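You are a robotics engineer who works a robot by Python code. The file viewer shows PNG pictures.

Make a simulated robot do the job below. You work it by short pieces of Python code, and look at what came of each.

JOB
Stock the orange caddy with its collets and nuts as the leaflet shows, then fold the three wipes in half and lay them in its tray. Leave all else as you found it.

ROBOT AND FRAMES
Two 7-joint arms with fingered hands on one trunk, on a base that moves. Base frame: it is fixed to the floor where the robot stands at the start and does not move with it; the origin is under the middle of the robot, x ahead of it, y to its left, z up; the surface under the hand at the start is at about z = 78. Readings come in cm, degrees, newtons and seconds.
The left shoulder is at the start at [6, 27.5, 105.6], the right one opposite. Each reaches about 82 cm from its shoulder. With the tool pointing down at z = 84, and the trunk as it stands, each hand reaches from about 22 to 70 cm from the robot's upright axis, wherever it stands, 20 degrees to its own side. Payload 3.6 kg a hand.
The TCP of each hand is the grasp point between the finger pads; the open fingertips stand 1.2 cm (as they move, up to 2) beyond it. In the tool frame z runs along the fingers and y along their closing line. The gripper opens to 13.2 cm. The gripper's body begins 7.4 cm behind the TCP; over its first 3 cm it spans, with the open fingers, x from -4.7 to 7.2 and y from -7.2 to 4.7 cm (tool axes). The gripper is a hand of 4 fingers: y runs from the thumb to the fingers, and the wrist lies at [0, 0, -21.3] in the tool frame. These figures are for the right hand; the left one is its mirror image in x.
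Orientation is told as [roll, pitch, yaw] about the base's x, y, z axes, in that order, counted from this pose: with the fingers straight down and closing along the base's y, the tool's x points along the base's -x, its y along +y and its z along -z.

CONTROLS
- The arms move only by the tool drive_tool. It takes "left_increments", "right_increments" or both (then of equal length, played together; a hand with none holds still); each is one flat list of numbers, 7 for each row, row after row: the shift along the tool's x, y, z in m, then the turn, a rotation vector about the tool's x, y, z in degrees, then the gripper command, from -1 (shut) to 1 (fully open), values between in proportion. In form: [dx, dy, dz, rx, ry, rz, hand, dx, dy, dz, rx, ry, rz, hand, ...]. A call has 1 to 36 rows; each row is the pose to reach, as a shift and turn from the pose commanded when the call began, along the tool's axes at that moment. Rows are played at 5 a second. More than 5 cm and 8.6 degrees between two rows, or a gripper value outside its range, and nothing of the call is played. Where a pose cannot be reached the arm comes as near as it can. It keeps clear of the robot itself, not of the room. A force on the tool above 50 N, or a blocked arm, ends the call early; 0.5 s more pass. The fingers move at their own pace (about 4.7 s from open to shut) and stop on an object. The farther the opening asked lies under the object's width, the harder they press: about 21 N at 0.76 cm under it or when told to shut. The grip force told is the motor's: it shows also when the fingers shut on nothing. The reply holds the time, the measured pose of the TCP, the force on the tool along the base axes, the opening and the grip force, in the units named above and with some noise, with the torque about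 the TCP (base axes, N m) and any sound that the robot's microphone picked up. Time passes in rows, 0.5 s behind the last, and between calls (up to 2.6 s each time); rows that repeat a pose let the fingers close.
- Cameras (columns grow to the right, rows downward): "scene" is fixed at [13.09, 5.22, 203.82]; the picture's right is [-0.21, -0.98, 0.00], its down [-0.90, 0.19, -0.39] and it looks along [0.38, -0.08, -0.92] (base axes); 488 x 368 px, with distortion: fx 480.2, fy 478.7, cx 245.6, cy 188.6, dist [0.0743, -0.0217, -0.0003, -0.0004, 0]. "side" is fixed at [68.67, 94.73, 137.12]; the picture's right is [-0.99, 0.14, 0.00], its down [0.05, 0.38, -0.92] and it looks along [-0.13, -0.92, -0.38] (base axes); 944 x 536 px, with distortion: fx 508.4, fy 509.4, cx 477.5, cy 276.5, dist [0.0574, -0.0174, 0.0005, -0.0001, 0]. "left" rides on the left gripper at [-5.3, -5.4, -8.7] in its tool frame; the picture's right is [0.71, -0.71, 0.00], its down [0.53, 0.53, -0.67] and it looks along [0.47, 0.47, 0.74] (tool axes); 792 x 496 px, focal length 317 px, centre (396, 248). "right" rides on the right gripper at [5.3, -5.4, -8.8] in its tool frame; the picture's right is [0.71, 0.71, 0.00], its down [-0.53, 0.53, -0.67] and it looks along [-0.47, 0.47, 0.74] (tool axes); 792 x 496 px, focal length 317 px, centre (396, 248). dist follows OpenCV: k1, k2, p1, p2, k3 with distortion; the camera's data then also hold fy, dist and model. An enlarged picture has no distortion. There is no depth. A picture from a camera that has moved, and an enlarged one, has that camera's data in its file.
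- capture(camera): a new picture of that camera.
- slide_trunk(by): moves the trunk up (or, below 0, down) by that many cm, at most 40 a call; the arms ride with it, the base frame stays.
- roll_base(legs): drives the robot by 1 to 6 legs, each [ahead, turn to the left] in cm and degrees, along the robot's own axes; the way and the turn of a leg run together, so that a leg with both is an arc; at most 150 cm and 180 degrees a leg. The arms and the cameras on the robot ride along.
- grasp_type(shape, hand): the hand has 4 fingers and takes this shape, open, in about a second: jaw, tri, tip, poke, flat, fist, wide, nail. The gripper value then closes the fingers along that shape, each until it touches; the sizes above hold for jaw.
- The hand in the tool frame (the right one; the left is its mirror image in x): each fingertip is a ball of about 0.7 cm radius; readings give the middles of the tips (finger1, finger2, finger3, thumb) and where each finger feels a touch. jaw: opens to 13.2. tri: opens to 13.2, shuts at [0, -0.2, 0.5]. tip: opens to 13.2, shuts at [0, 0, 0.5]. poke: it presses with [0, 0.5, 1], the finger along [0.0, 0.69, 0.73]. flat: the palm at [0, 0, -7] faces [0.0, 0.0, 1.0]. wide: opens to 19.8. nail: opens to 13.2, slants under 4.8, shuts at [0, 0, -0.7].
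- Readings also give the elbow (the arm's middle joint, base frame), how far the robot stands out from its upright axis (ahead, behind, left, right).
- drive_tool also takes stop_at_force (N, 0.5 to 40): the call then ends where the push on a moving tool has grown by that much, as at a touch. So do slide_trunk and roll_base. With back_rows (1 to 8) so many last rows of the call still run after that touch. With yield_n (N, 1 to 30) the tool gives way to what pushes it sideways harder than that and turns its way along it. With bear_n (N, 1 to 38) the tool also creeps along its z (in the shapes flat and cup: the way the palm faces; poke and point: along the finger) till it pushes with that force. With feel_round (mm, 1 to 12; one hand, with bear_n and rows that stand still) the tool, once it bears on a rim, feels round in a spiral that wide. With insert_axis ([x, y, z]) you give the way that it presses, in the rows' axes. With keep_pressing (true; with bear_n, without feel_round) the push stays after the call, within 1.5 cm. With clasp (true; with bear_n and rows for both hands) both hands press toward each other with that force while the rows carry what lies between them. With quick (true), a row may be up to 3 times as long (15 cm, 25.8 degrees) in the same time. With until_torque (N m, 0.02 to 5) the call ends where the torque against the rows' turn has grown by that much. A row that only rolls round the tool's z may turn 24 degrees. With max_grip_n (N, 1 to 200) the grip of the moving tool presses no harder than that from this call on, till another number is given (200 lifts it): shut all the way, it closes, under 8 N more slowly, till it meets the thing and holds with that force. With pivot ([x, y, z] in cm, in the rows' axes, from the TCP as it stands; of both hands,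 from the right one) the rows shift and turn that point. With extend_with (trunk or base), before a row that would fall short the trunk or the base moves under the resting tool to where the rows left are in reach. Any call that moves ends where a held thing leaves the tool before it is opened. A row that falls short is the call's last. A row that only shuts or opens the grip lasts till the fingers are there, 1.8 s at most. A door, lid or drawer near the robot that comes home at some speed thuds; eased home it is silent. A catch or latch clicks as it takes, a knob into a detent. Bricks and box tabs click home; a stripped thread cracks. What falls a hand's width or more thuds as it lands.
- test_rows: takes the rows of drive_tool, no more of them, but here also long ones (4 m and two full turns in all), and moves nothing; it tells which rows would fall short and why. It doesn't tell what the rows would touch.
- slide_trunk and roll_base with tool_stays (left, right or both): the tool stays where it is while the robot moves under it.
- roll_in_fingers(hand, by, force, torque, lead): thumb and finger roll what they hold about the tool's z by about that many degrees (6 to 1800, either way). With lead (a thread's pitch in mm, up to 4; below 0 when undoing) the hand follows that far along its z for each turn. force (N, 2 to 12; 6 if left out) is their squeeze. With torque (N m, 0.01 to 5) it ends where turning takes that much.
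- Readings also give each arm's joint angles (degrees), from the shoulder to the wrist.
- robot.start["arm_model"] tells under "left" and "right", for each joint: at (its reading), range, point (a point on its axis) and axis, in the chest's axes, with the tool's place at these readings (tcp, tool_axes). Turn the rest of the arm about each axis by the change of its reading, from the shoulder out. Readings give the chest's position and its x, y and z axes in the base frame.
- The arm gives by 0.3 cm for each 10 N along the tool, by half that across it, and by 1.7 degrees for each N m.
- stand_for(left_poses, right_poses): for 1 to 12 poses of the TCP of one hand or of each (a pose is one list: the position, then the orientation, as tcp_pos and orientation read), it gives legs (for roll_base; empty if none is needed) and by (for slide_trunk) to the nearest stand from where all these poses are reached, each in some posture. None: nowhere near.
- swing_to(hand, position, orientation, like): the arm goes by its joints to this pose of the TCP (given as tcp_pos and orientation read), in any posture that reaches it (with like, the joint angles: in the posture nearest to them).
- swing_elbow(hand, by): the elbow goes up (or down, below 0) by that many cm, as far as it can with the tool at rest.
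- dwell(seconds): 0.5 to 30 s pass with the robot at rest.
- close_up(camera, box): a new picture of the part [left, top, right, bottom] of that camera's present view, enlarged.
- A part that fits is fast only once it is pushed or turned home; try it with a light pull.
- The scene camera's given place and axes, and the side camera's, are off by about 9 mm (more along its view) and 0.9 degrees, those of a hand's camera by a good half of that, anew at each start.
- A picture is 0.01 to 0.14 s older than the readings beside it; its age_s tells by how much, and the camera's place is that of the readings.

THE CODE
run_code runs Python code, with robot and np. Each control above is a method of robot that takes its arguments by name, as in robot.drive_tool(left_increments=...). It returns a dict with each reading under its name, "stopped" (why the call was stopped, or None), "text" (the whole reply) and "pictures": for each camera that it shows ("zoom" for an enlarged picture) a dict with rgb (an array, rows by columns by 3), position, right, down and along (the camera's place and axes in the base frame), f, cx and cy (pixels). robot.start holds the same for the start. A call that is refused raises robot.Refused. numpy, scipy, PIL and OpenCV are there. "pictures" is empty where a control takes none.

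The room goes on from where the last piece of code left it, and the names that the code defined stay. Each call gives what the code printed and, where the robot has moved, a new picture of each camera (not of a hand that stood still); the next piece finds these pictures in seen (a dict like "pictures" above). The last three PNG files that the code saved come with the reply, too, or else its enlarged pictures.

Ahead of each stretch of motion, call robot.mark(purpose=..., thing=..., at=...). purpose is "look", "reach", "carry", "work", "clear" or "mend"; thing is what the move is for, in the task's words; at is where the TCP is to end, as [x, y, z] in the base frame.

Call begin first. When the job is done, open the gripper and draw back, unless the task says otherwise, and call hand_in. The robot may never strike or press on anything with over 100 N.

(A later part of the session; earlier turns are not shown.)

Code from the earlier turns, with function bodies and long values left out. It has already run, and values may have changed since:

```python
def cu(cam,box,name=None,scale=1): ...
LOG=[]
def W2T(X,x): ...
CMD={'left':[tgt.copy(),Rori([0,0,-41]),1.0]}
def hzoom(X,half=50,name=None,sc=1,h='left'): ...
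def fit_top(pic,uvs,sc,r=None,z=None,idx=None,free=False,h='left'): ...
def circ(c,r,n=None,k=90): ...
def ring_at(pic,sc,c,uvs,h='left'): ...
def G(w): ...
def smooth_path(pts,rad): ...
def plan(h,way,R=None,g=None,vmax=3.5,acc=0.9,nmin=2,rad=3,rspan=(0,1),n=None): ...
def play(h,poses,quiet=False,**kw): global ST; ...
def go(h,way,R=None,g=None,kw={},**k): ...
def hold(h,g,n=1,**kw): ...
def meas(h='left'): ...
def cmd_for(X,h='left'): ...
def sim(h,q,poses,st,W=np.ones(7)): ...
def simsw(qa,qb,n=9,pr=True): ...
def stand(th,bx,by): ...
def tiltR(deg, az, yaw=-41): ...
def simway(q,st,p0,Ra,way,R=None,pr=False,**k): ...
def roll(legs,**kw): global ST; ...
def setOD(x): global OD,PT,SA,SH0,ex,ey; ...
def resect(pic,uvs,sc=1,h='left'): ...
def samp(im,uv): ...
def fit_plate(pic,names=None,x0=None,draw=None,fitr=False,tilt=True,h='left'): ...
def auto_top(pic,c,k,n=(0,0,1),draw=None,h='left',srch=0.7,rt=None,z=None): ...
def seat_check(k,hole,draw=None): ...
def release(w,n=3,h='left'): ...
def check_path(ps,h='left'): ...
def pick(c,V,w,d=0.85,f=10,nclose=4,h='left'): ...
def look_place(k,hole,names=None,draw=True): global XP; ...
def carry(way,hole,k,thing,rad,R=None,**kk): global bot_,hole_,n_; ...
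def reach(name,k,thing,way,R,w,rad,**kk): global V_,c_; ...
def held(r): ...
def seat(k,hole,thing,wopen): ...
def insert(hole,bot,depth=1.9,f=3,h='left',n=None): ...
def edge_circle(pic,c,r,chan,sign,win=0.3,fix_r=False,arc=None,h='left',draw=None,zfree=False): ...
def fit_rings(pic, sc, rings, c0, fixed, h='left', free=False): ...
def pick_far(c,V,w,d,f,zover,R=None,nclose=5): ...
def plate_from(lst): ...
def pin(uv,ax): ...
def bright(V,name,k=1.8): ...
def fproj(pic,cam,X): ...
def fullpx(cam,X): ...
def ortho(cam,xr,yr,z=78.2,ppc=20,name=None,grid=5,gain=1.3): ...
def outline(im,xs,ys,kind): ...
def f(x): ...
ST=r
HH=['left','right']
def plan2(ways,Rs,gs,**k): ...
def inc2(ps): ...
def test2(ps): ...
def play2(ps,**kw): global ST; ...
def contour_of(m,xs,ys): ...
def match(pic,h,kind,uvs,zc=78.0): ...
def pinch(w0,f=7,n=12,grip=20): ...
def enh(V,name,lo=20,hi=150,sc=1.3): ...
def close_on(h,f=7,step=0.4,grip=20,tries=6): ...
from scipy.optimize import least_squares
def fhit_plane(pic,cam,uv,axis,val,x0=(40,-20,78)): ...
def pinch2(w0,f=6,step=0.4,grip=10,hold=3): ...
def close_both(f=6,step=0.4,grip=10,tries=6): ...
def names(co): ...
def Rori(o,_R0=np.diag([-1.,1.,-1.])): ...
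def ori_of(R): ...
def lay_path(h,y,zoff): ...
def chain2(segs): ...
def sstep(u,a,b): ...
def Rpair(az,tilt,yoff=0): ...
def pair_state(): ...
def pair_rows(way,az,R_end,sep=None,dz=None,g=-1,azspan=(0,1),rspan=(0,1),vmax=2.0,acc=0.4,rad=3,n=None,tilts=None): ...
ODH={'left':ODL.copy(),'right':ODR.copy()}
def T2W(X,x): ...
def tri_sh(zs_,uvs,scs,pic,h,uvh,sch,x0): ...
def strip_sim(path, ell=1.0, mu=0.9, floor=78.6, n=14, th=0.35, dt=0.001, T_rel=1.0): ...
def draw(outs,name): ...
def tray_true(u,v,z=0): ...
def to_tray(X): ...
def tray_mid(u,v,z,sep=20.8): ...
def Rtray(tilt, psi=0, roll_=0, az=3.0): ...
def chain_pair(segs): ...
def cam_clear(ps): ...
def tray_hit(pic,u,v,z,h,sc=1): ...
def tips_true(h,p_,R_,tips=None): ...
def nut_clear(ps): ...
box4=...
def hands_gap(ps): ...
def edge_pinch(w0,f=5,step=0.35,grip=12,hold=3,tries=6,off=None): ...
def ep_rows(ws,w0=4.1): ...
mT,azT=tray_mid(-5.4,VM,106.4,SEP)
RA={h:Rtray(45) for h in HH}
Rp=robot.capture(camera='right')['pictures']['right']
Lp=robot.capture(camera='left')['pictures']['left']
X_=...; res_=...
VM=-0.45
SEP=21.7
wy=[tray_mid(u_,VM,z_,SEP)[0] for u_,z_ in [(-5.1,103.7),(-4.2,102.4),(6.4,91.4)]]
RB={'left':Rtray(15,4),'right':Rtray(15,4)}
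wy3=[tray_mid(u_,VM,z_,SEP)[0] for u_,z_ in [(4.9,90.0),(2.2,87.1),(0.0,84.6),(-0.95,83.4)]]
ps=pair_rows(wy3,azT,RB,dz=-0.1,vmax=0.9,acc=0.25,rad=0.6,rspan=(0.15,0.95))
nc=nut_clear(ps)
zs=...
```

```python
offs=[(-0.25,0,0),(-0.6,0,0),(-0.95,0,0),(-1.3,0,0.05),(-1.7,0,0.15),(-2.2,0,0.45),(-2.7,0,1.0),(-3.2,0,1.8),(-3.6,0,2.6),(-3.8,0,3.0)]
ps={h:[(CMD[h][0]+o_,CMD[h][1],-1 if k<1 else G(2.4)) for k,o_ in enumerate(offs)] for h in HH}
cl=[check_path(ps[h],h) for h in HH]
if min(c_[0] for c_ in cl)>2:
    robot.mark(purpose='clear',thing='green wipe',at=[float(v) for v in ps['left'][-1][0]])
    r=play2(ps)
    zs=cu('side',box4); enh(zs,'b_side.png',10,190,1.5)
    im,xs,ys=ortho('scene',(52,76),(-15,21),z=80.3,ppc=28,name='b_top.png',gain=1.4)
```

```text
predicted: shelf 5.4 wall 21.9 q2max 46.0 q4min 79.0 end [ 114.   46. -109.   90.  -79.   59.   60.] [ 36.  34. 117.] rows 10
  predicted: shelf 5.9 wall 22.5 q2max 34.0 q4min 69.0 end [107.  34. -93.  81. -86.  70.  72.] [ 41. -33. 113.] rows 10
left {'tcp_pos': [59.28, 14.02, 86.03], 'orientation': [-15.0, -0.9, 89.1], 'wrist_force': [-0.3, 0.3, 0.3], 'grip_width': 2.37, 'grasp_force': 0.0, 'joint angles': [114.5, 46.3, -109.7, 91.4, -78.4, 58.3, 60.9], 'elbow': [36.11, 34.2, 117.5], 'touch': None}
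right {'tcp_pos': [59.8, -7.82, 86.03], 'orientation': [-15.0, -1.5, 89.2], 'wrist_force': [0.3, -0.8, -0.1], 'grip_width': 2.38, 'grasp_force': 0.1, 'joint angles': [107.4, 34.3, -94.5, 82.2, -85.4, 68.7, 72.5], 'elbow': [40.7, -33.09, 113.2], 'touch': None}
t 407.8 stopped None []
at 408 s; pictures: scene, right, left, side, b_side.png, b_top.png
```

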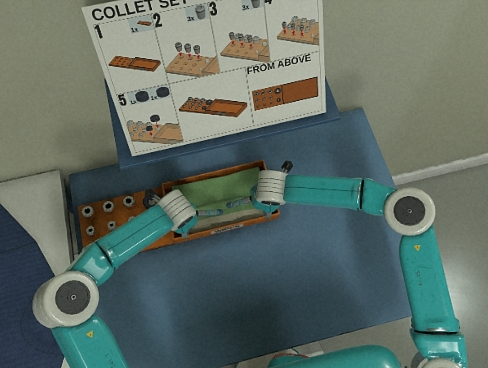

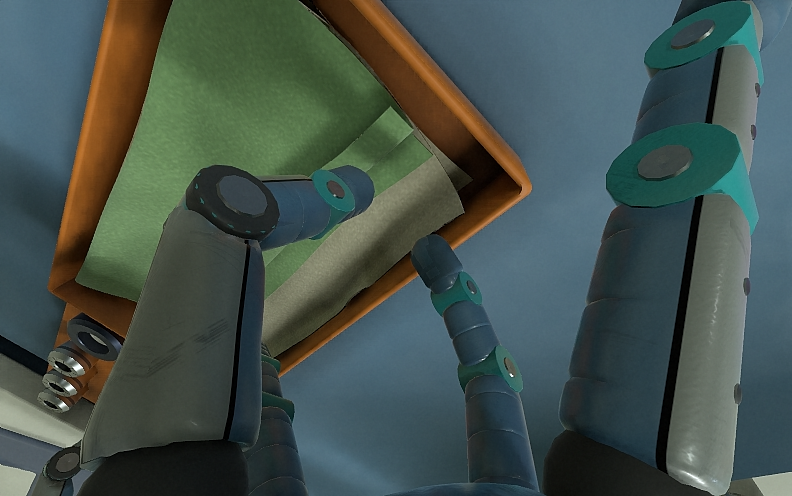

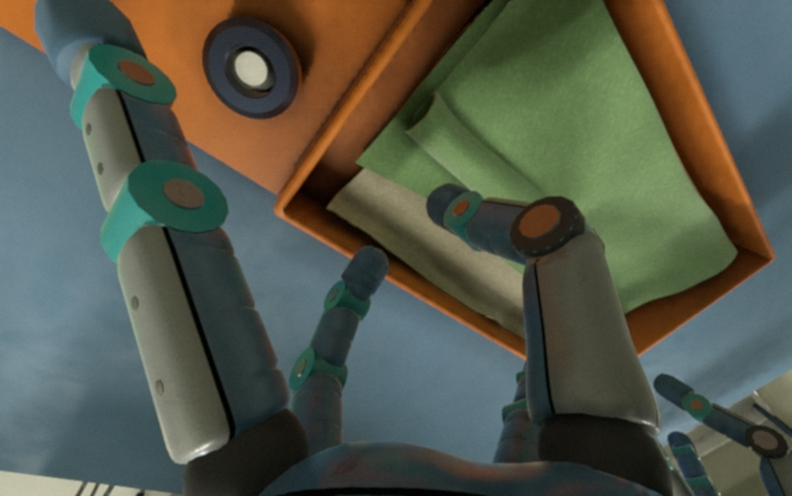

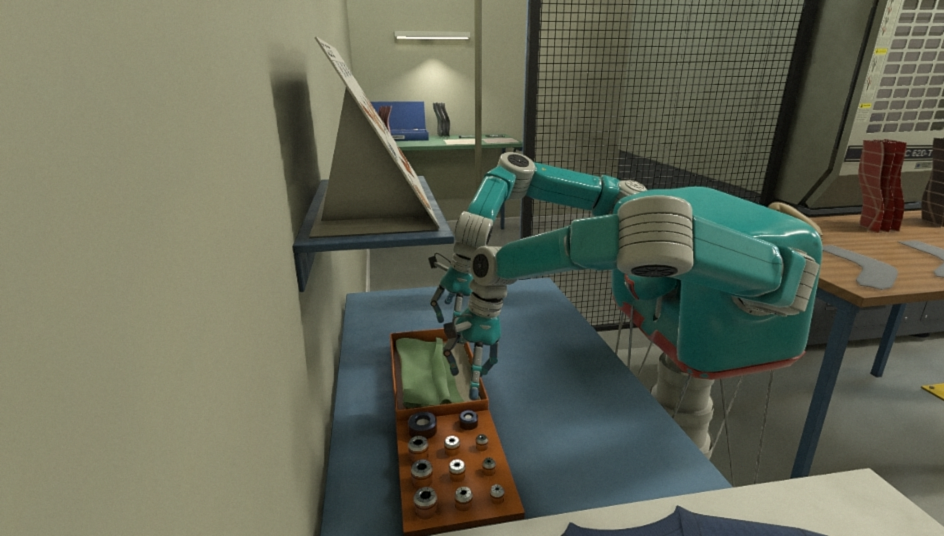

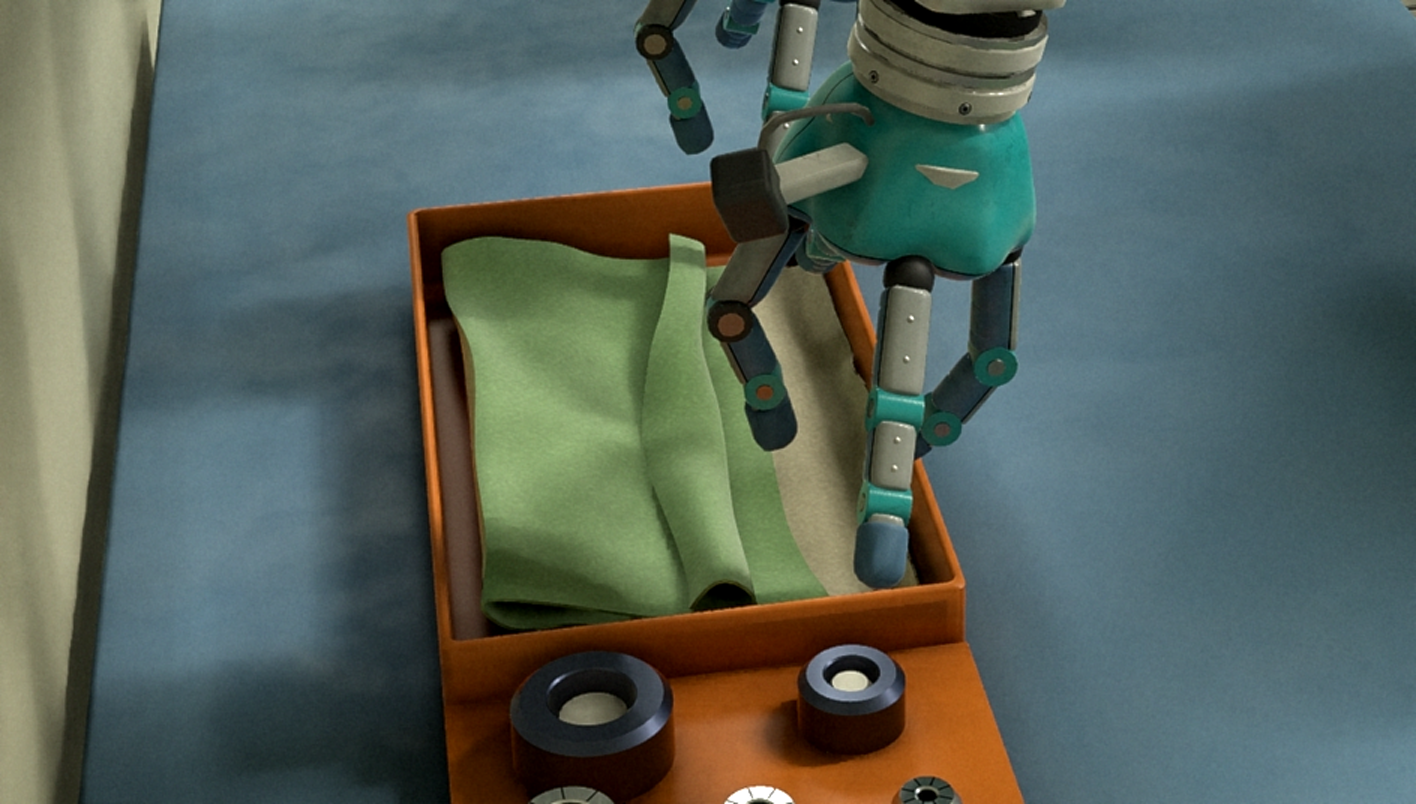

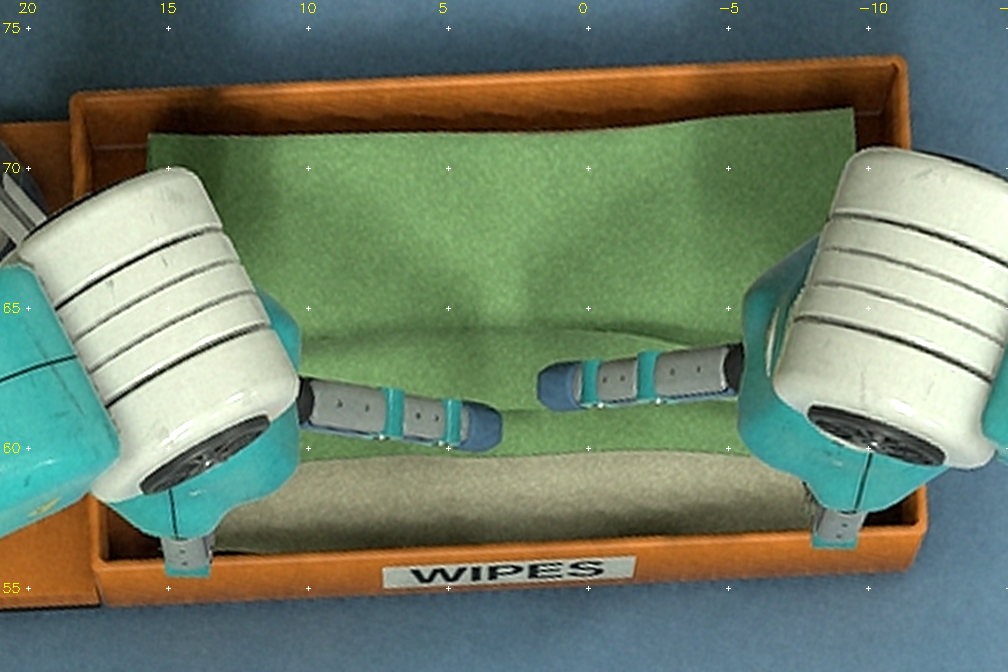

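```python
for l_ in LOG[-9:]:
    if 'left_grip_width: 0.0' in l_: print([x_ for x_ in l_.split('\n') if 'fingertips' in x_ or 'time_s' in x_])
zs=cu('side',box4); enh(zs,'b_side.png',10,190,1.5)
zl=cu('left',[330,20,620,300]); enh(zl,'b_left.png',5,170,1.3)
zr=cu('right',[230,40,500,320]); enh(zr,'b_right.png',5,150,1.3)
```

```text
['time_s: 378.5', 'left_fingertips: [[-8.59, 0.01, -0.16], [-0.05, 0.05, 0.48], [8.49, 0.05, -0.14], [-0.03, -0.69, 0.31]]', 'right_fingertips: [[8.86, -0.06, -0.3], [-0.01, 0.02, 0.62], [-8.6, 0.05, -0.11], [0.08, -0.81, 0.47]]']
at 408 s; pictures: b_side.png, b_left.png, b_right.png
```

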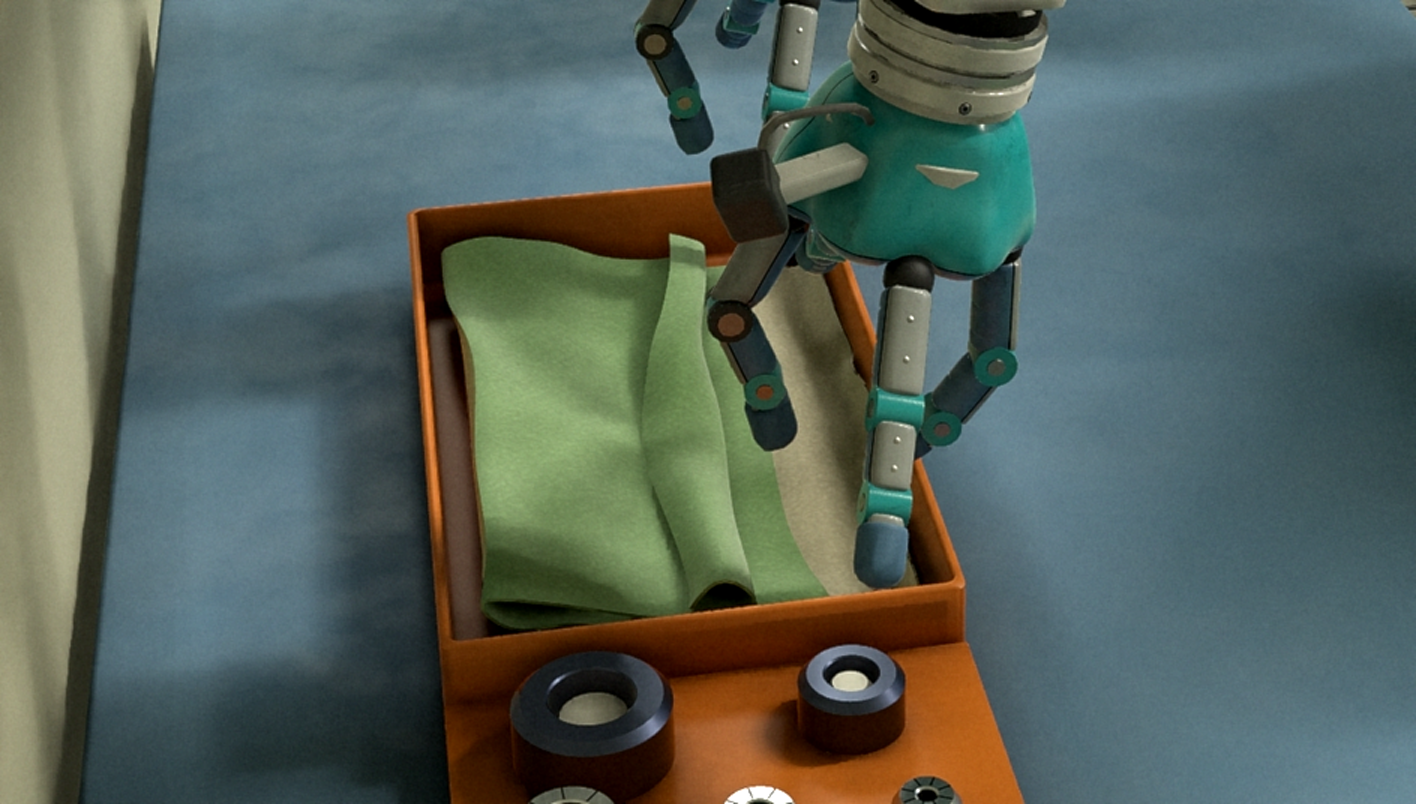

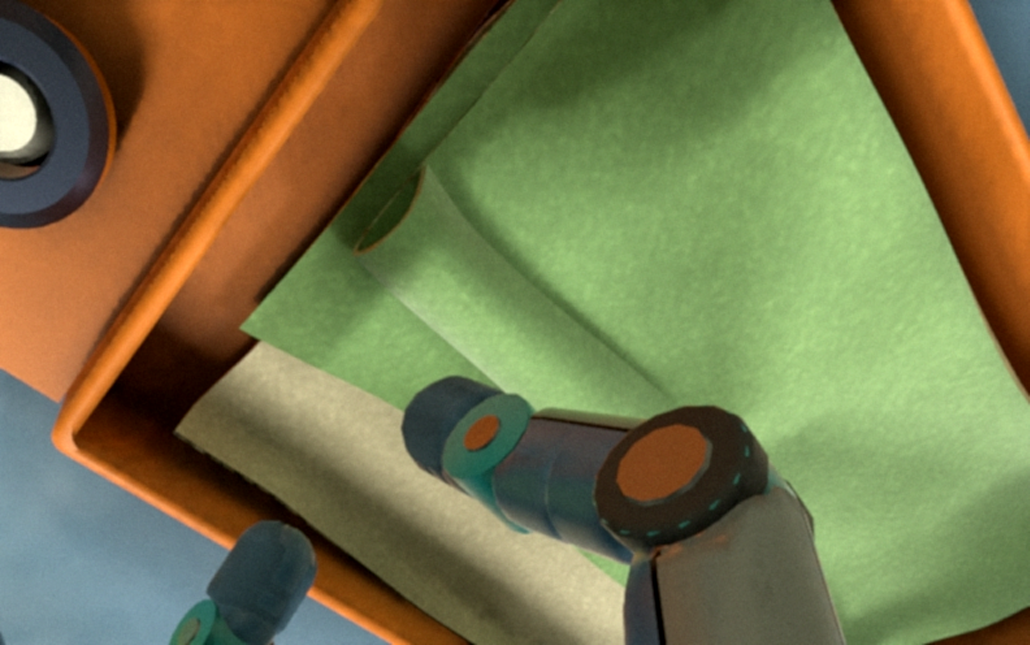

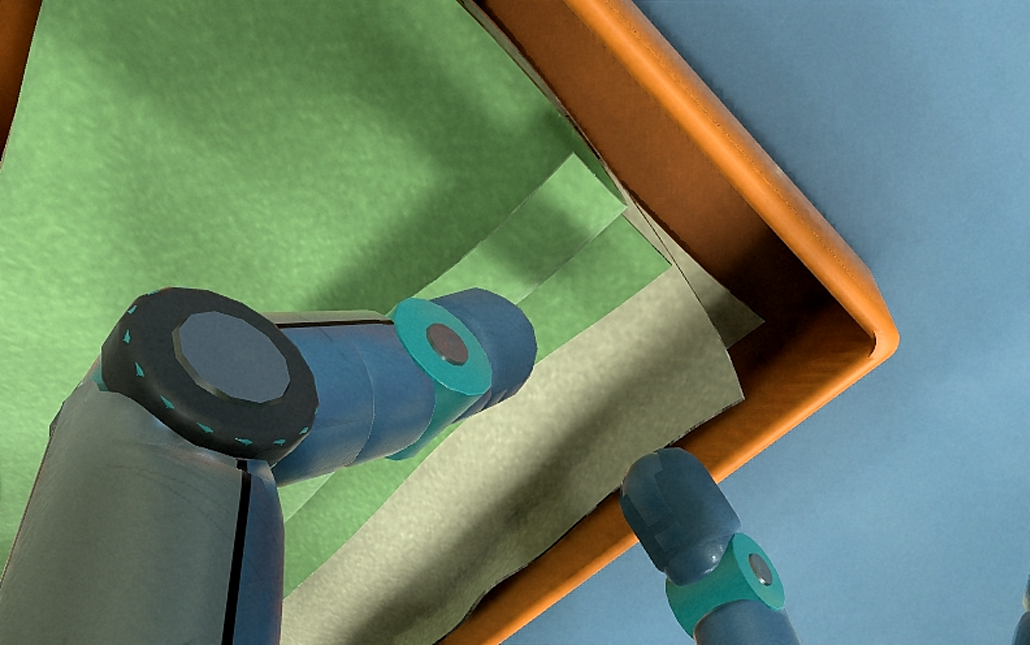

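```python
for nm,a_ in [('flap corner L',((692,610),zl,'left',(425,165))),('roll front L',((752,596),zl,'left',(357,250))),('flap corner R',((669,235),zr,'right',(574,152))),('roll front R',((703,245),zr,'right',(627,207)))]:
    X_,res_=tri_sh(zs,a_[0],1.5,a_[1],a_[2],a_[3],1.3,(62,0,81)); print(nm,to_tray(X_).round(2),res_)
for z_ in (80.6,81.2):
    print(z_,'rear',[to_tray(fhit_plane(zs,'side',np.array(uv_)/1.5,2,z_,x0=(62,0,80)))[0].round(1).tolist() for uv_ in [(680,565),(655,490),(641,420),(652,340),(668,280)]])
    print(z_,'front',[to_tray(fhit_plane(zs,'side',np.array(uv_)/1.5,2,z_,x0=(62,0,80)))[0].round(1).tolist() for uv_ in [(733,530),(727,470),(718,400),(704,350)]])
    print(z_,'scene rear/front',to_tray(np.array([[64.3-(z_-80.3)*0.41,2,0],[61.3-(z_-80.3)*0.41,2,0]])).round(1).tolist())
print('B corners',tray_hit(zl,241,328,79.7,'left',1.3),tray_hit(zr,671,264,79.7,'right',1.3))
```

```text
flap corner L [[ 0.17 11.55 80.  ]] [ 0.  0.  0. -0.]
roll front L [[-1.96 11.67 80.34]] [ 0.9  0.   0.1 -0.1]
flap corner R [[ -1.92 -12.47  80.91]] [-0.1  0.   0.   0. ]
roll front R [[ -3.34 -12.33  80.38]] [ 0.2 -0.  -0.  -0. ]
80.6 rear [[0.3, 9.8, 80.6], [0.7, 5.2, 80.6], [0.7, 0.6, 80.6], [-0.4, -4.9, 80.6], [-1.5, -9.4, 80.6]]
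80.6 front [[-1.7, 8.1, 80.6], [-2.0, 4.5, 80.6], [-2.3, -0.2, 80.6], [-2.2, -3.8, 80.6]]
80.6 scene rear/front [[0.0, -1.2, 0.0], [-3.0, -1.1, 0.0]]
81.2 rear [[0.4, 10.7, 81.2], [0.7, 6.1, 81.2], [0.7, 1.6, 81.2], [-0.3, -3.9, 81.2], [-1.4, -8.3, 81.2]]
81.2 front [[-1.6, 9.0, 81.2], [-1.9, 5.4, 81.2], [-2.2, 0.8, 81.2], [-2.1, -2.8, 81.2]]
81.2 scene rear/front [[-0.2, -1.2, 0.0], [-3.2, -1.1, 0.0]]
B corners [-4.85 12.48 79.7 ] [ -4.84 -11.98  79.7 ]
at 408 s; pictures: none, as the robot has not moved
```

```python
RS=Rtray(10,0,20); t2=np.array(ST['left_fingertips'][2]); print(t2,(RS@t2).round(2))
def tcp_for_tip(u,v,z):
    X_=W2T(tray_true(u,v),ODH['left'])[0]; X_[2]=z+0.38; return X_-RS@t2+[0.2,0,0]
pl=plan('left',[tcp_for_tip(2.3,4.3,84.0),tcp_for_tip(2.1,4.3,81.4)],RS,G(2.4),vmax=1.3,acc=0.3,rad=1.2,rspan=(0.1,0.8),n=15)
pr=plan('right',[CMD['right'][0]+[-8,-5,0.5],np.array([40.0,-24.0,92.0])],Rtray(15,0,0,az=0),1.0,vmax=2.6,acc=0.45,rad=4,n=15)
ps={'left':pl,'right':pr}
print(hands_gap(ps),nut_clear(ps),tips_true('left',*pl[-1][:2]).round(2).tolist())
if test2(ps) and hands_gap(ps).min()>2.0 and check_path(pl,'left')[0]>2:
    robot.mark(purpose='mend',thing='green wipe',at=[float(v) for v in pl[-1][0]])
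    r=play2(ps)
    zs=cu('side',box4); enh(zs,'b_side.png',10,190,1.5)
    im,xs,ys=ortho('scene',(52,76),(-15,21),z=80.6,ppc=28,name='b_top.png',gain=1.4)
```

```text
[ 9.59  0.03 -0.98] [ 0.29 -9.34 -2.38]
[ 2.9  3.4  4.7  7.  10.1 13.9 17.9 21.8 25.7 29.5 32.2 34.  35.3 36.1 36.4] [4.4 5.2] [[65.37, 25.55, 87.74], [64.22, 17.15, 82.99], [66.19, 7.62, 81.43], [67.9, 17.08, 83.48]]
  predicted: shelf 2.2 wall 16.0 q2max 46.0 q4min 53.0 end [ 108.   26. -114.   53.  -75.   77.   44.] [ 40.  25. 112.] rows 15
  predicted: shelf 6.1 wall 26.1 q2max 76.0 q4min 82.0 end [117.  76. -94. 140. -84.  73.  89.] [ 29. -52. 120.] rows 15
['every row is in reach']
  predicted: shelf 2.2 wall 16.0 q2max 46.0 q4min 53.0 end [ 108.   26. -114.   53.  -75.   77.   44.] [ 40.  25. 112.] rows 15
left {'tcp_pos': [66.36, 17.49, 83.88], 'orientation': [-10.1, -19.6, 92.6], 'wrist_force': [0.0, -0.1, 0.4], 'grip_width': 2.37, 'grasp_force': 0.0, 'joint angles': [108.7, 27.0, -113.2, 55.4, -75.6, 76.1, 45.0], 'elbow': [39.5, 25.3, 111.99], 'touch': None}
right {'tcp_pos': [39.7, -24.05, 91.59], 'orientation': [-15.2, -0.1, 89.9], 'wrist_force': [0.1, -0.8, 0.2], 'grip_width': 13.2, 'grasp_force': 0.0, 'joint angles': [116.5, 76.4, -93.3, 141.5, -85.2, 73.1, 89.6], 'elbow': [28.81, -51.69, 119.31], 'touch': None}
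t 411.1 stopped None []
at 411 s; pictures: scene, right, left, side, b_side.png, b_top.png
```

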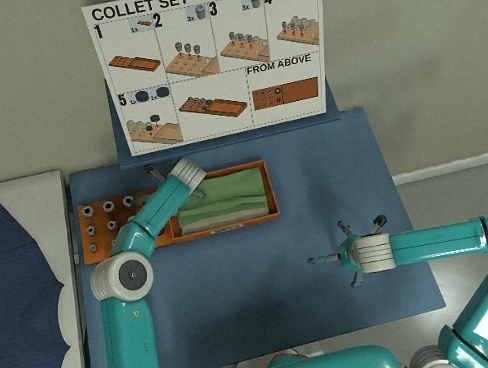

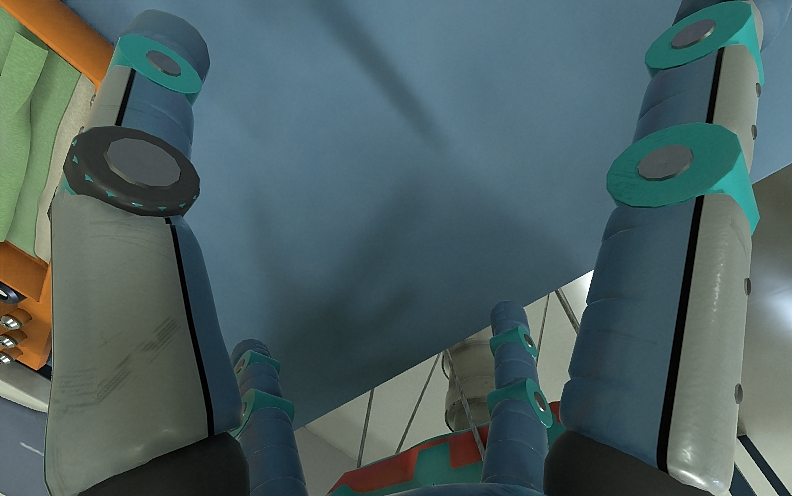

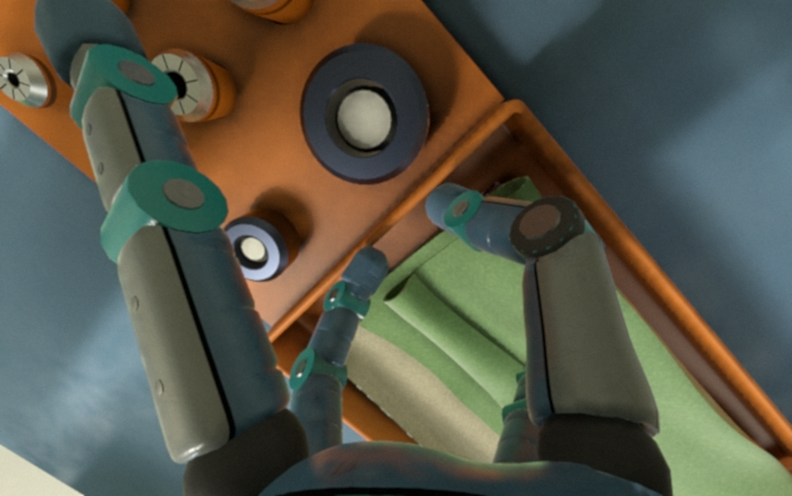

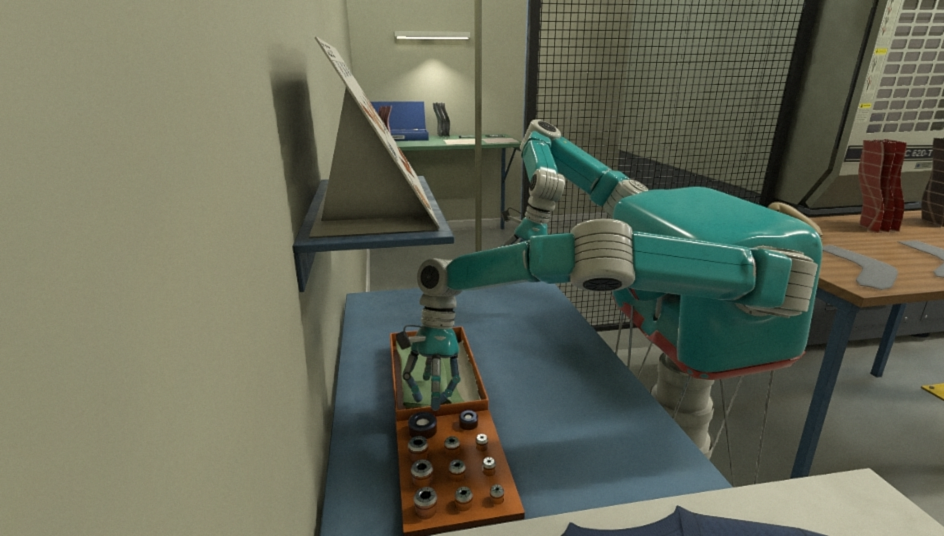

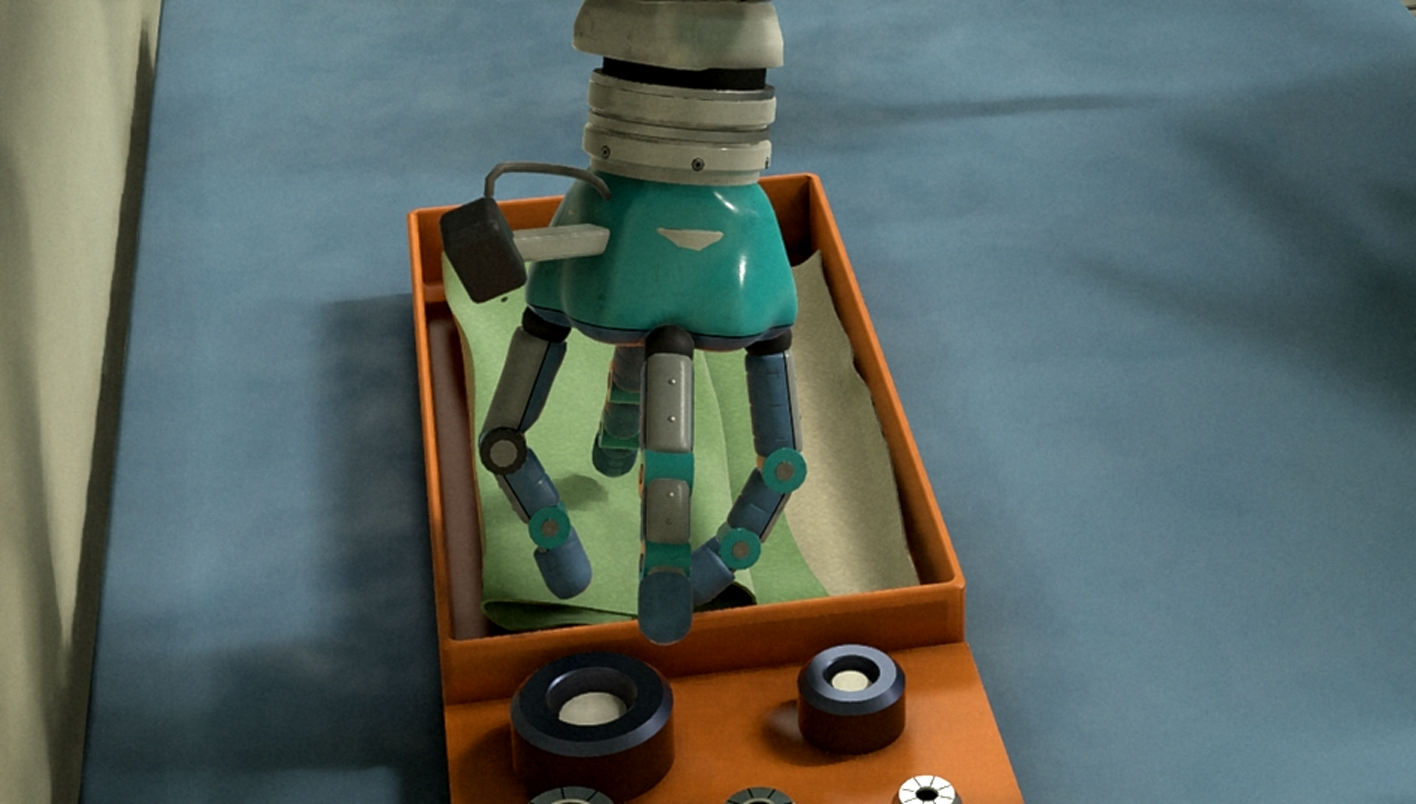

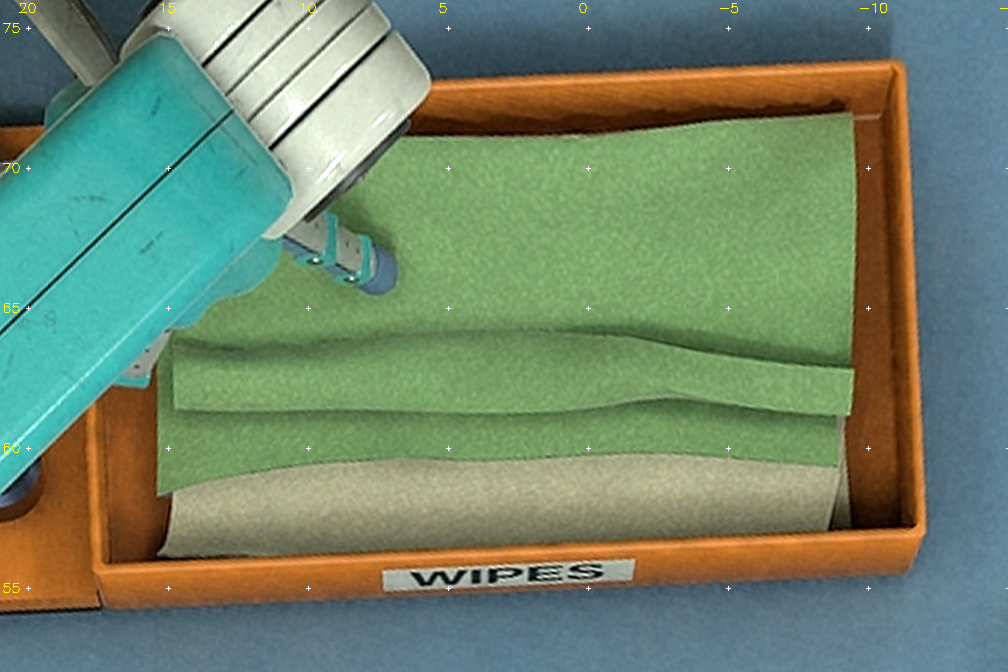

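```python
t2=np.array(ST['left_fingertips'][2]); print(t2)
pl=plan('left',[tcp_for_tip(1.2,4.3,80.8),tcp_for_tip(-0.8,4.3,80.7),tcp_for_tip(-2.0,4.3,80.85)],RS,G(2.4),vmax=0.6,acc=0.25,rad=0.4)
print([tips_true('left',*q_[:2])[[1,2,3]].round(1).tolist() for q_ in pl[-1:]],min(tips_true('left',*q_[:2])[1][2] for q_ in pl))
```

```text
[ 9.59  0.03 -0.98]
[[[60.1, 17.0, 82.4], [62.1, 7.4, 80.9], [63.8, 16.9, 82.9]]] 82.30503707769707
at 411 s; pictures: none, as the robot has not moved
```

```python
pl=plan('left',[tcp_for_tip(1.6,3.0,81.1),tcp_for_tip(1.0,3.0,80.8),tcp_for_tip(-0.8,3.0,80.7),tcp_for_tip(-2.0,3.0,80.85)],RS,G(2.4),vmax=0.6,acc=0.25,rad=0.3)
def wall_gap(rows_):
    o=[]
    for q_ in rows_:
        W_=to_tray(tips_true('left',*q_[:2])[[1,3]]); o.append(np.hypot(np.maximum(14.28-W_[:,1],0),np.maximum(W_[:,2]-82,0)).min()-0.75)
    return np.round(o,1)
print(wall_gap(pl))
if wall_gap(pl).min()>0.1:
    robot.mark(purpose='mend',thing='green wipe',at=[float(v) for v in pl[-1][0]])
    r=play('left',pl,stop_at_force=4)
    zs=cu('side',box4); enh(zs,'b_side.png',10,190,1.5)
    im,xs,ys=ortho('scene',(52,76),(-15,21),z=80.6,ppc=28,name='b_top.png',gain=1.4)
```

```text
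[0.3 0.5 0.8 1.  1.  1.  1.  1.  1.  1.  1. ]
t 413.9 stopped None {'tcp_pos': [62.32, 15.96, 83.38], 'orientation': [-10.1, -19.6, 92.7], 'wrist_force': [0.1, 0.2, 0.3], 'torque': [-0.03, 0.03, 0.01], 'grip_width': 2.37, 'grasp_force': 0.0, 'joint angles': [111.9, 30.7, -113.8, 70.4, -77.1, 74.1, 55.6], 'elbow': [38.89, 26.7, 114.21]}
  | ["left joints allow a turn about the tool's z of: [220.0, -120.0]"]
  cmd [62.59 15.96 83.61] clear shelf/wall/elbow-low [5.9, 20.9, 107.5]
at 414 s; pictures: scene, left, side, b_side.png, b_top.png
```

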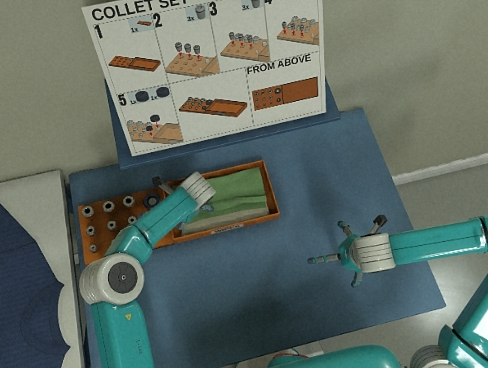

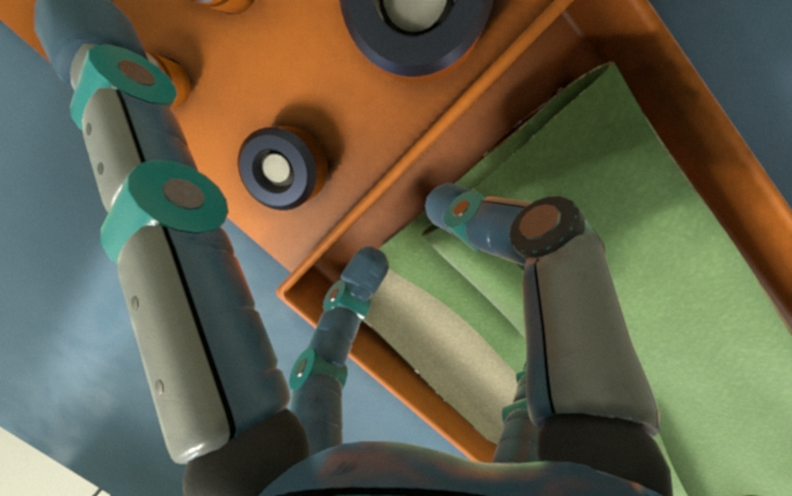

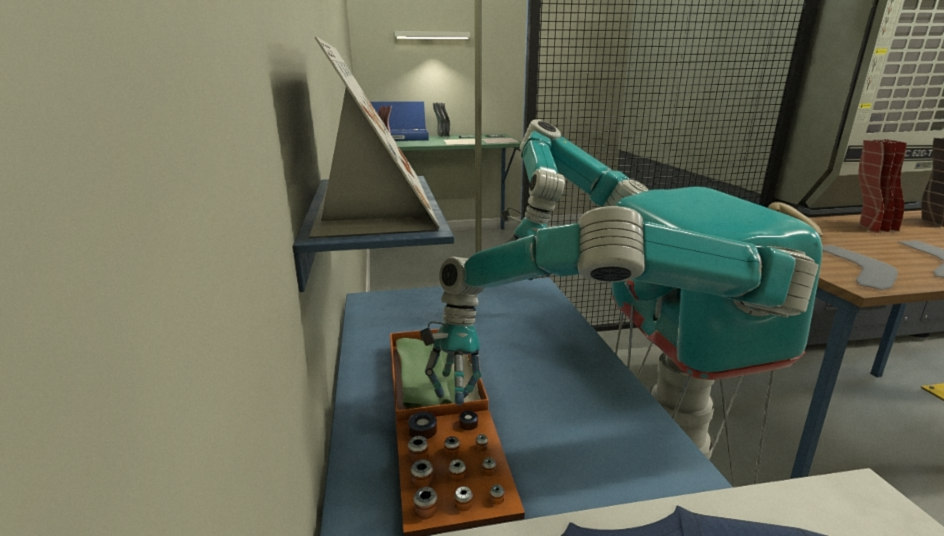

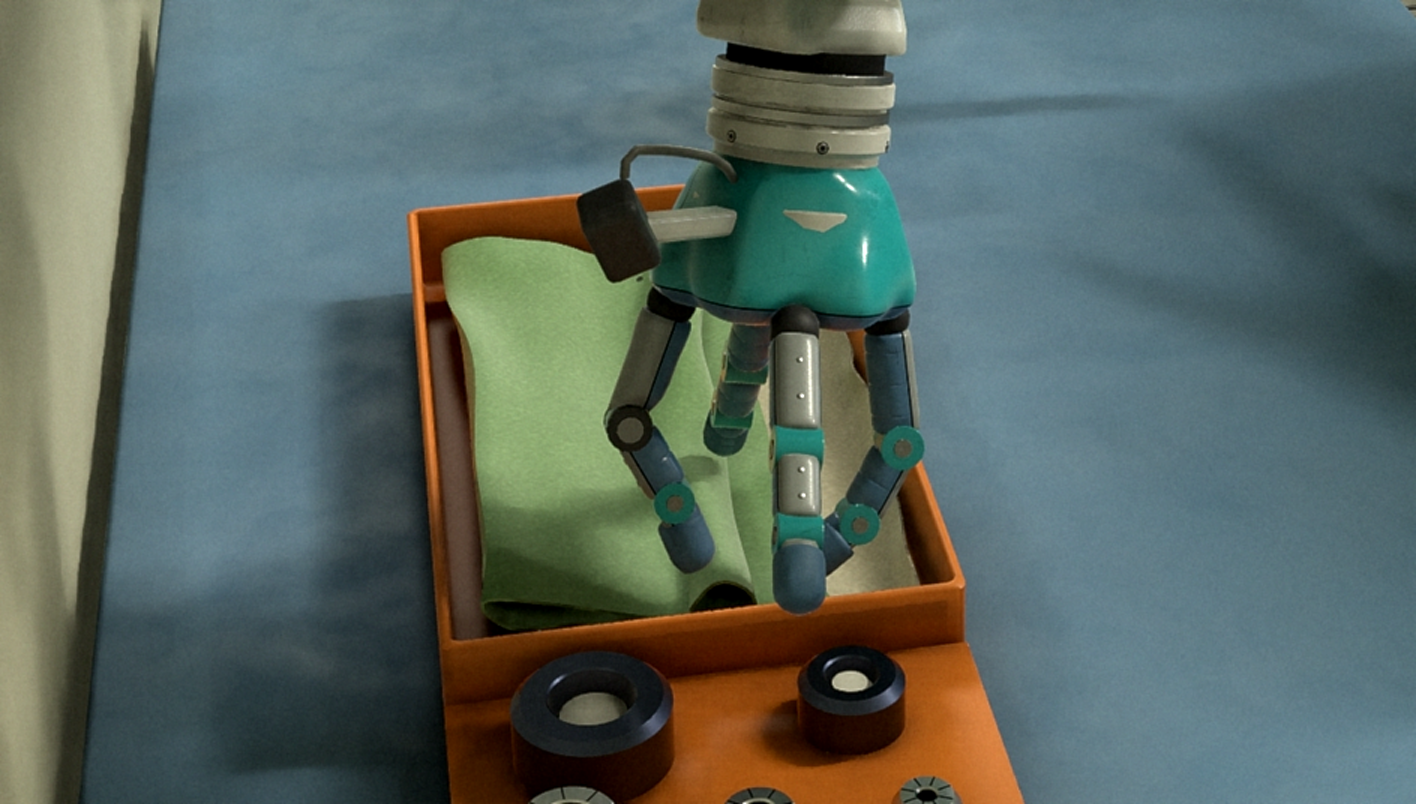

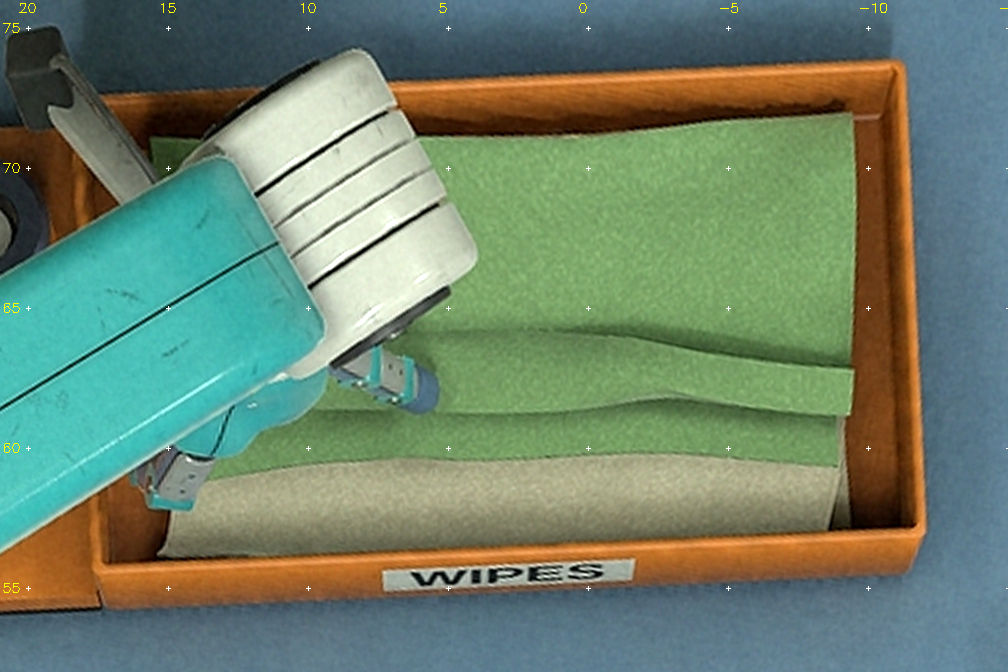

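```python
zt=cu('scene',[175,180,250,235]); enh(zt,'b_top.png',10,170,2.4)
uv=fullpx('side',np.array([[58,8,79],[67,8,79],[58,4,84],[67,4,84]])); zq=cu('side',[int(uv[:,0].min()),int(uv[:,1].min()),int(uv[:,0].max()),int(uv[:,1].max()+6)]); enh(zq,'b_side.png',10,190,1.3)
tipT=meas('left')+Rori(ST['left_orientation'])@np.array(ST['left_fingertips'][2]); print('told tip',tipT.round(2),T2W(tipT,ODH['left']).round(2),ST['left_fingertips'])
```

```text
told tip [62.56  6.6  81.07] [[61.83  6.12 81.37]] [[-9.43, 0.05, -0.77], [0.03, 1.85, 0.55], [9.59, 0.03, -0.98], [0.09, -1.86, 0.65]]
at 414 s; pictures: b_top.png, b_side.png
```

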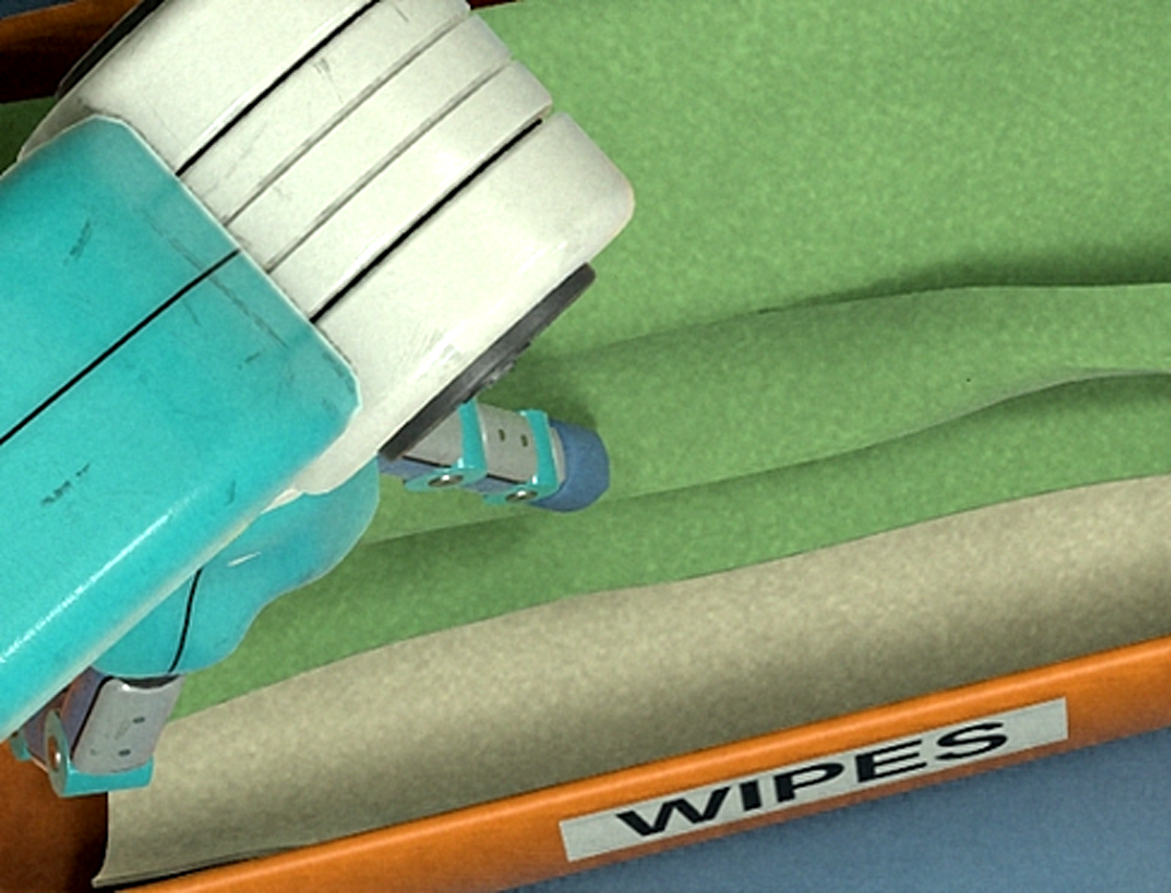

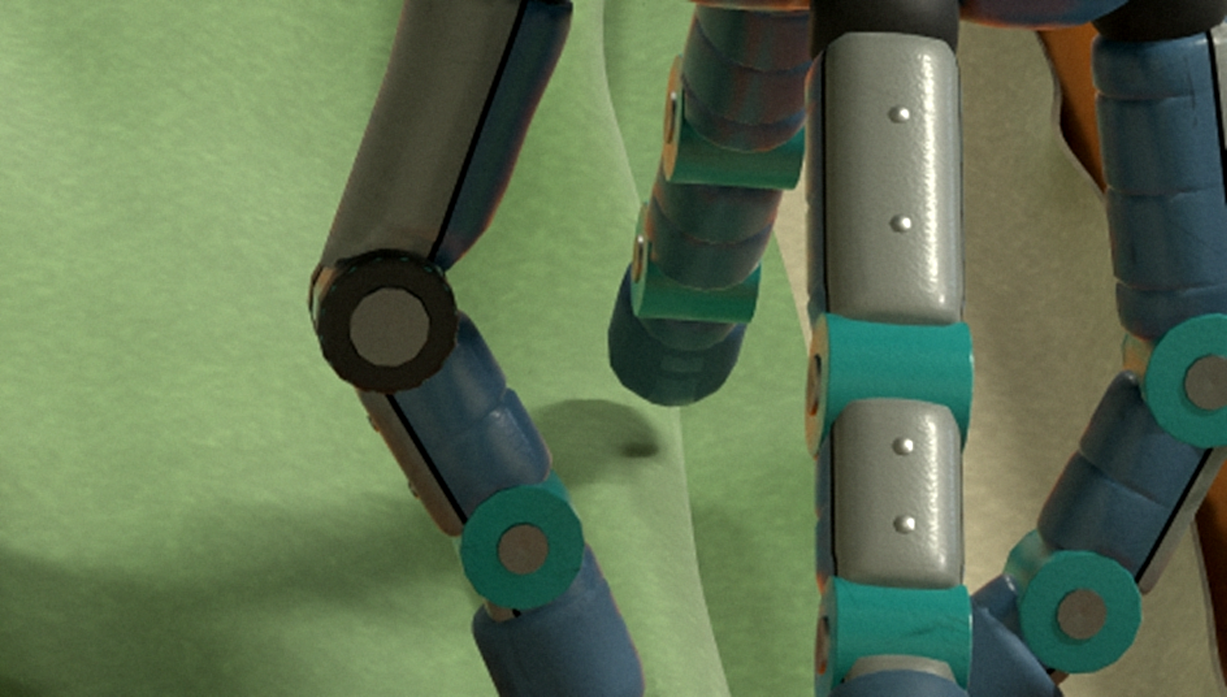

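```python
def tri2(uvs,uvt,x0=(62,6,81)):
    f_=lambda X_: np.r_[(fproj(zq,'side',X_[None])[0]-np.array(uvs)/1.3),(fproj(zt,'scene',X_[None])[0]-np.array(uvt)/2.4)]
    s_=least_squares(f_,np.array(x0,float)); return s_.x.round(2),f_(s_.x).round(1)
print('ball',tri2((675,342),(567,468)))
# roll's front silhouette near the ball, along the ray of the side camera
for z_ in (79.6,80.0,80.4,80.8):
    a_=fhit_plane(zq,'side',np.array((682,450))/1.3,2,z_,x0=(62,6,80)); b_=fhit_plane(zt,'scene',np.array((620,497))/2.4,2,z_,x0=(62,6,80)); c2=fhit_plane(zq,'side',np.array((600,440))/1.3,2,z_,x0=(62,6,80))
    print(z_,a_.round(2),b_.round(2),'shadow',c2.round(2))
```

```text
ball (array([61.82,  6.02, 81.04]), array([ 0.,  0.,  0., -0.]))
79.6 [61.78  6.13 79.6 ] [61.64  5.21 79.6 ] shadow [62.73  5.78 79.6 ]
80.0 [61.82  6.74 80.  ] [61.49  5.21 80.  ] shadow [62.77  6.39 80.  ]
80.4 [61.87  7.35 80.4 ] [61.33  5.21 80.4 ] shadow [62.81  7.   80.4 ]
80.8 [61.92  7.96 80.8 ] [61.18  5.21 80.8 ] shadow [62.85  7.61 80.8 ]
at 414 s; pictures: none, as the robot has not moved
```

```python
RS=Rtray(10,0,24)
pl=plan('left',[tcp_for_tip(1.3,3.0,81.0),tcp_for_tip(1.4,3.0,80.55)],RS,G(2.4),vmax=0.9,acc=0.35,rad=0.3,nmin=6)
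print(wall_gap(pl),check_path(pl,'left'))
robot.mark(purpose='mend',thing='green wipe',at=[float(v) for v in tcp_for_tip(1.4,3.0,79.9)])
r=play('left',pl,quiet=True)
p_=CMD['left'][0].copy()
r=play('left',[(p_+[0,0,-0.08*k],RS,G(2.4)) for k in range(1,15)],stop_at_force=0.9)
tipT=meas('left')+Rori(ST['left_orientation'])@np.array(ST['left_fingertips'][2]); print('told tip',tipT.round(2))
zq=cu('side',[int(uv[:,0].min()),int(uv[:,1].min()),int(uv[:,0].max()),int(uv[:,1].max()+6)]); enh(zq,'b_side.png',10,190,1.3)
```

```text
predicted: shelf 5.3 wall 17.0 q2max 30.0 q4min 51.0 end [ 109.   22. -114.   51.  -76.   80.   46.] [ 40.  23. 111.] rows 7
[1.  1.1 1.2 1.3 1.4 1.3 1.2] (np.float64(5.3), np.float64(17.0))
t 418.5 stopped stopped in row 12 (left hand): the force on the tool changed by as much as was asked; the commanded pose now lies on the row's line, as far along as the tool got {'tcp_pos': [65.72, 15.97, 82.91], 'orientation': [-10.1, -23.6, 92.8], 'wrist_force': [-0.2, -0.3, 0.7], 'torque': [-0.05, 0.0, -0.01], 'grip_width': 2.37, 'grasp_force': 0.0, 'joint angles': [108.4, 22.8, -114.2, 53.8, -77.1, 78.3, 47.4], 'elbow': [39.59, 23.08, 111.1]}
  | ["left joints allow a turn about the tool's z of: [220.0, -130.0]", "stopped in row 12 (left hand): the force on the tool changed by as much as was asked; the commanded pose now lies on the row's line, as far along as the tool got"]
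  cmd [65.72 15.97 82.91] clear shelf/wall/elbow-low [6.6, 17.4, 104.4]
told tip [65.97  6.8  79.95]
at 418 s; pictures: scene, left, side, b_side.png
```

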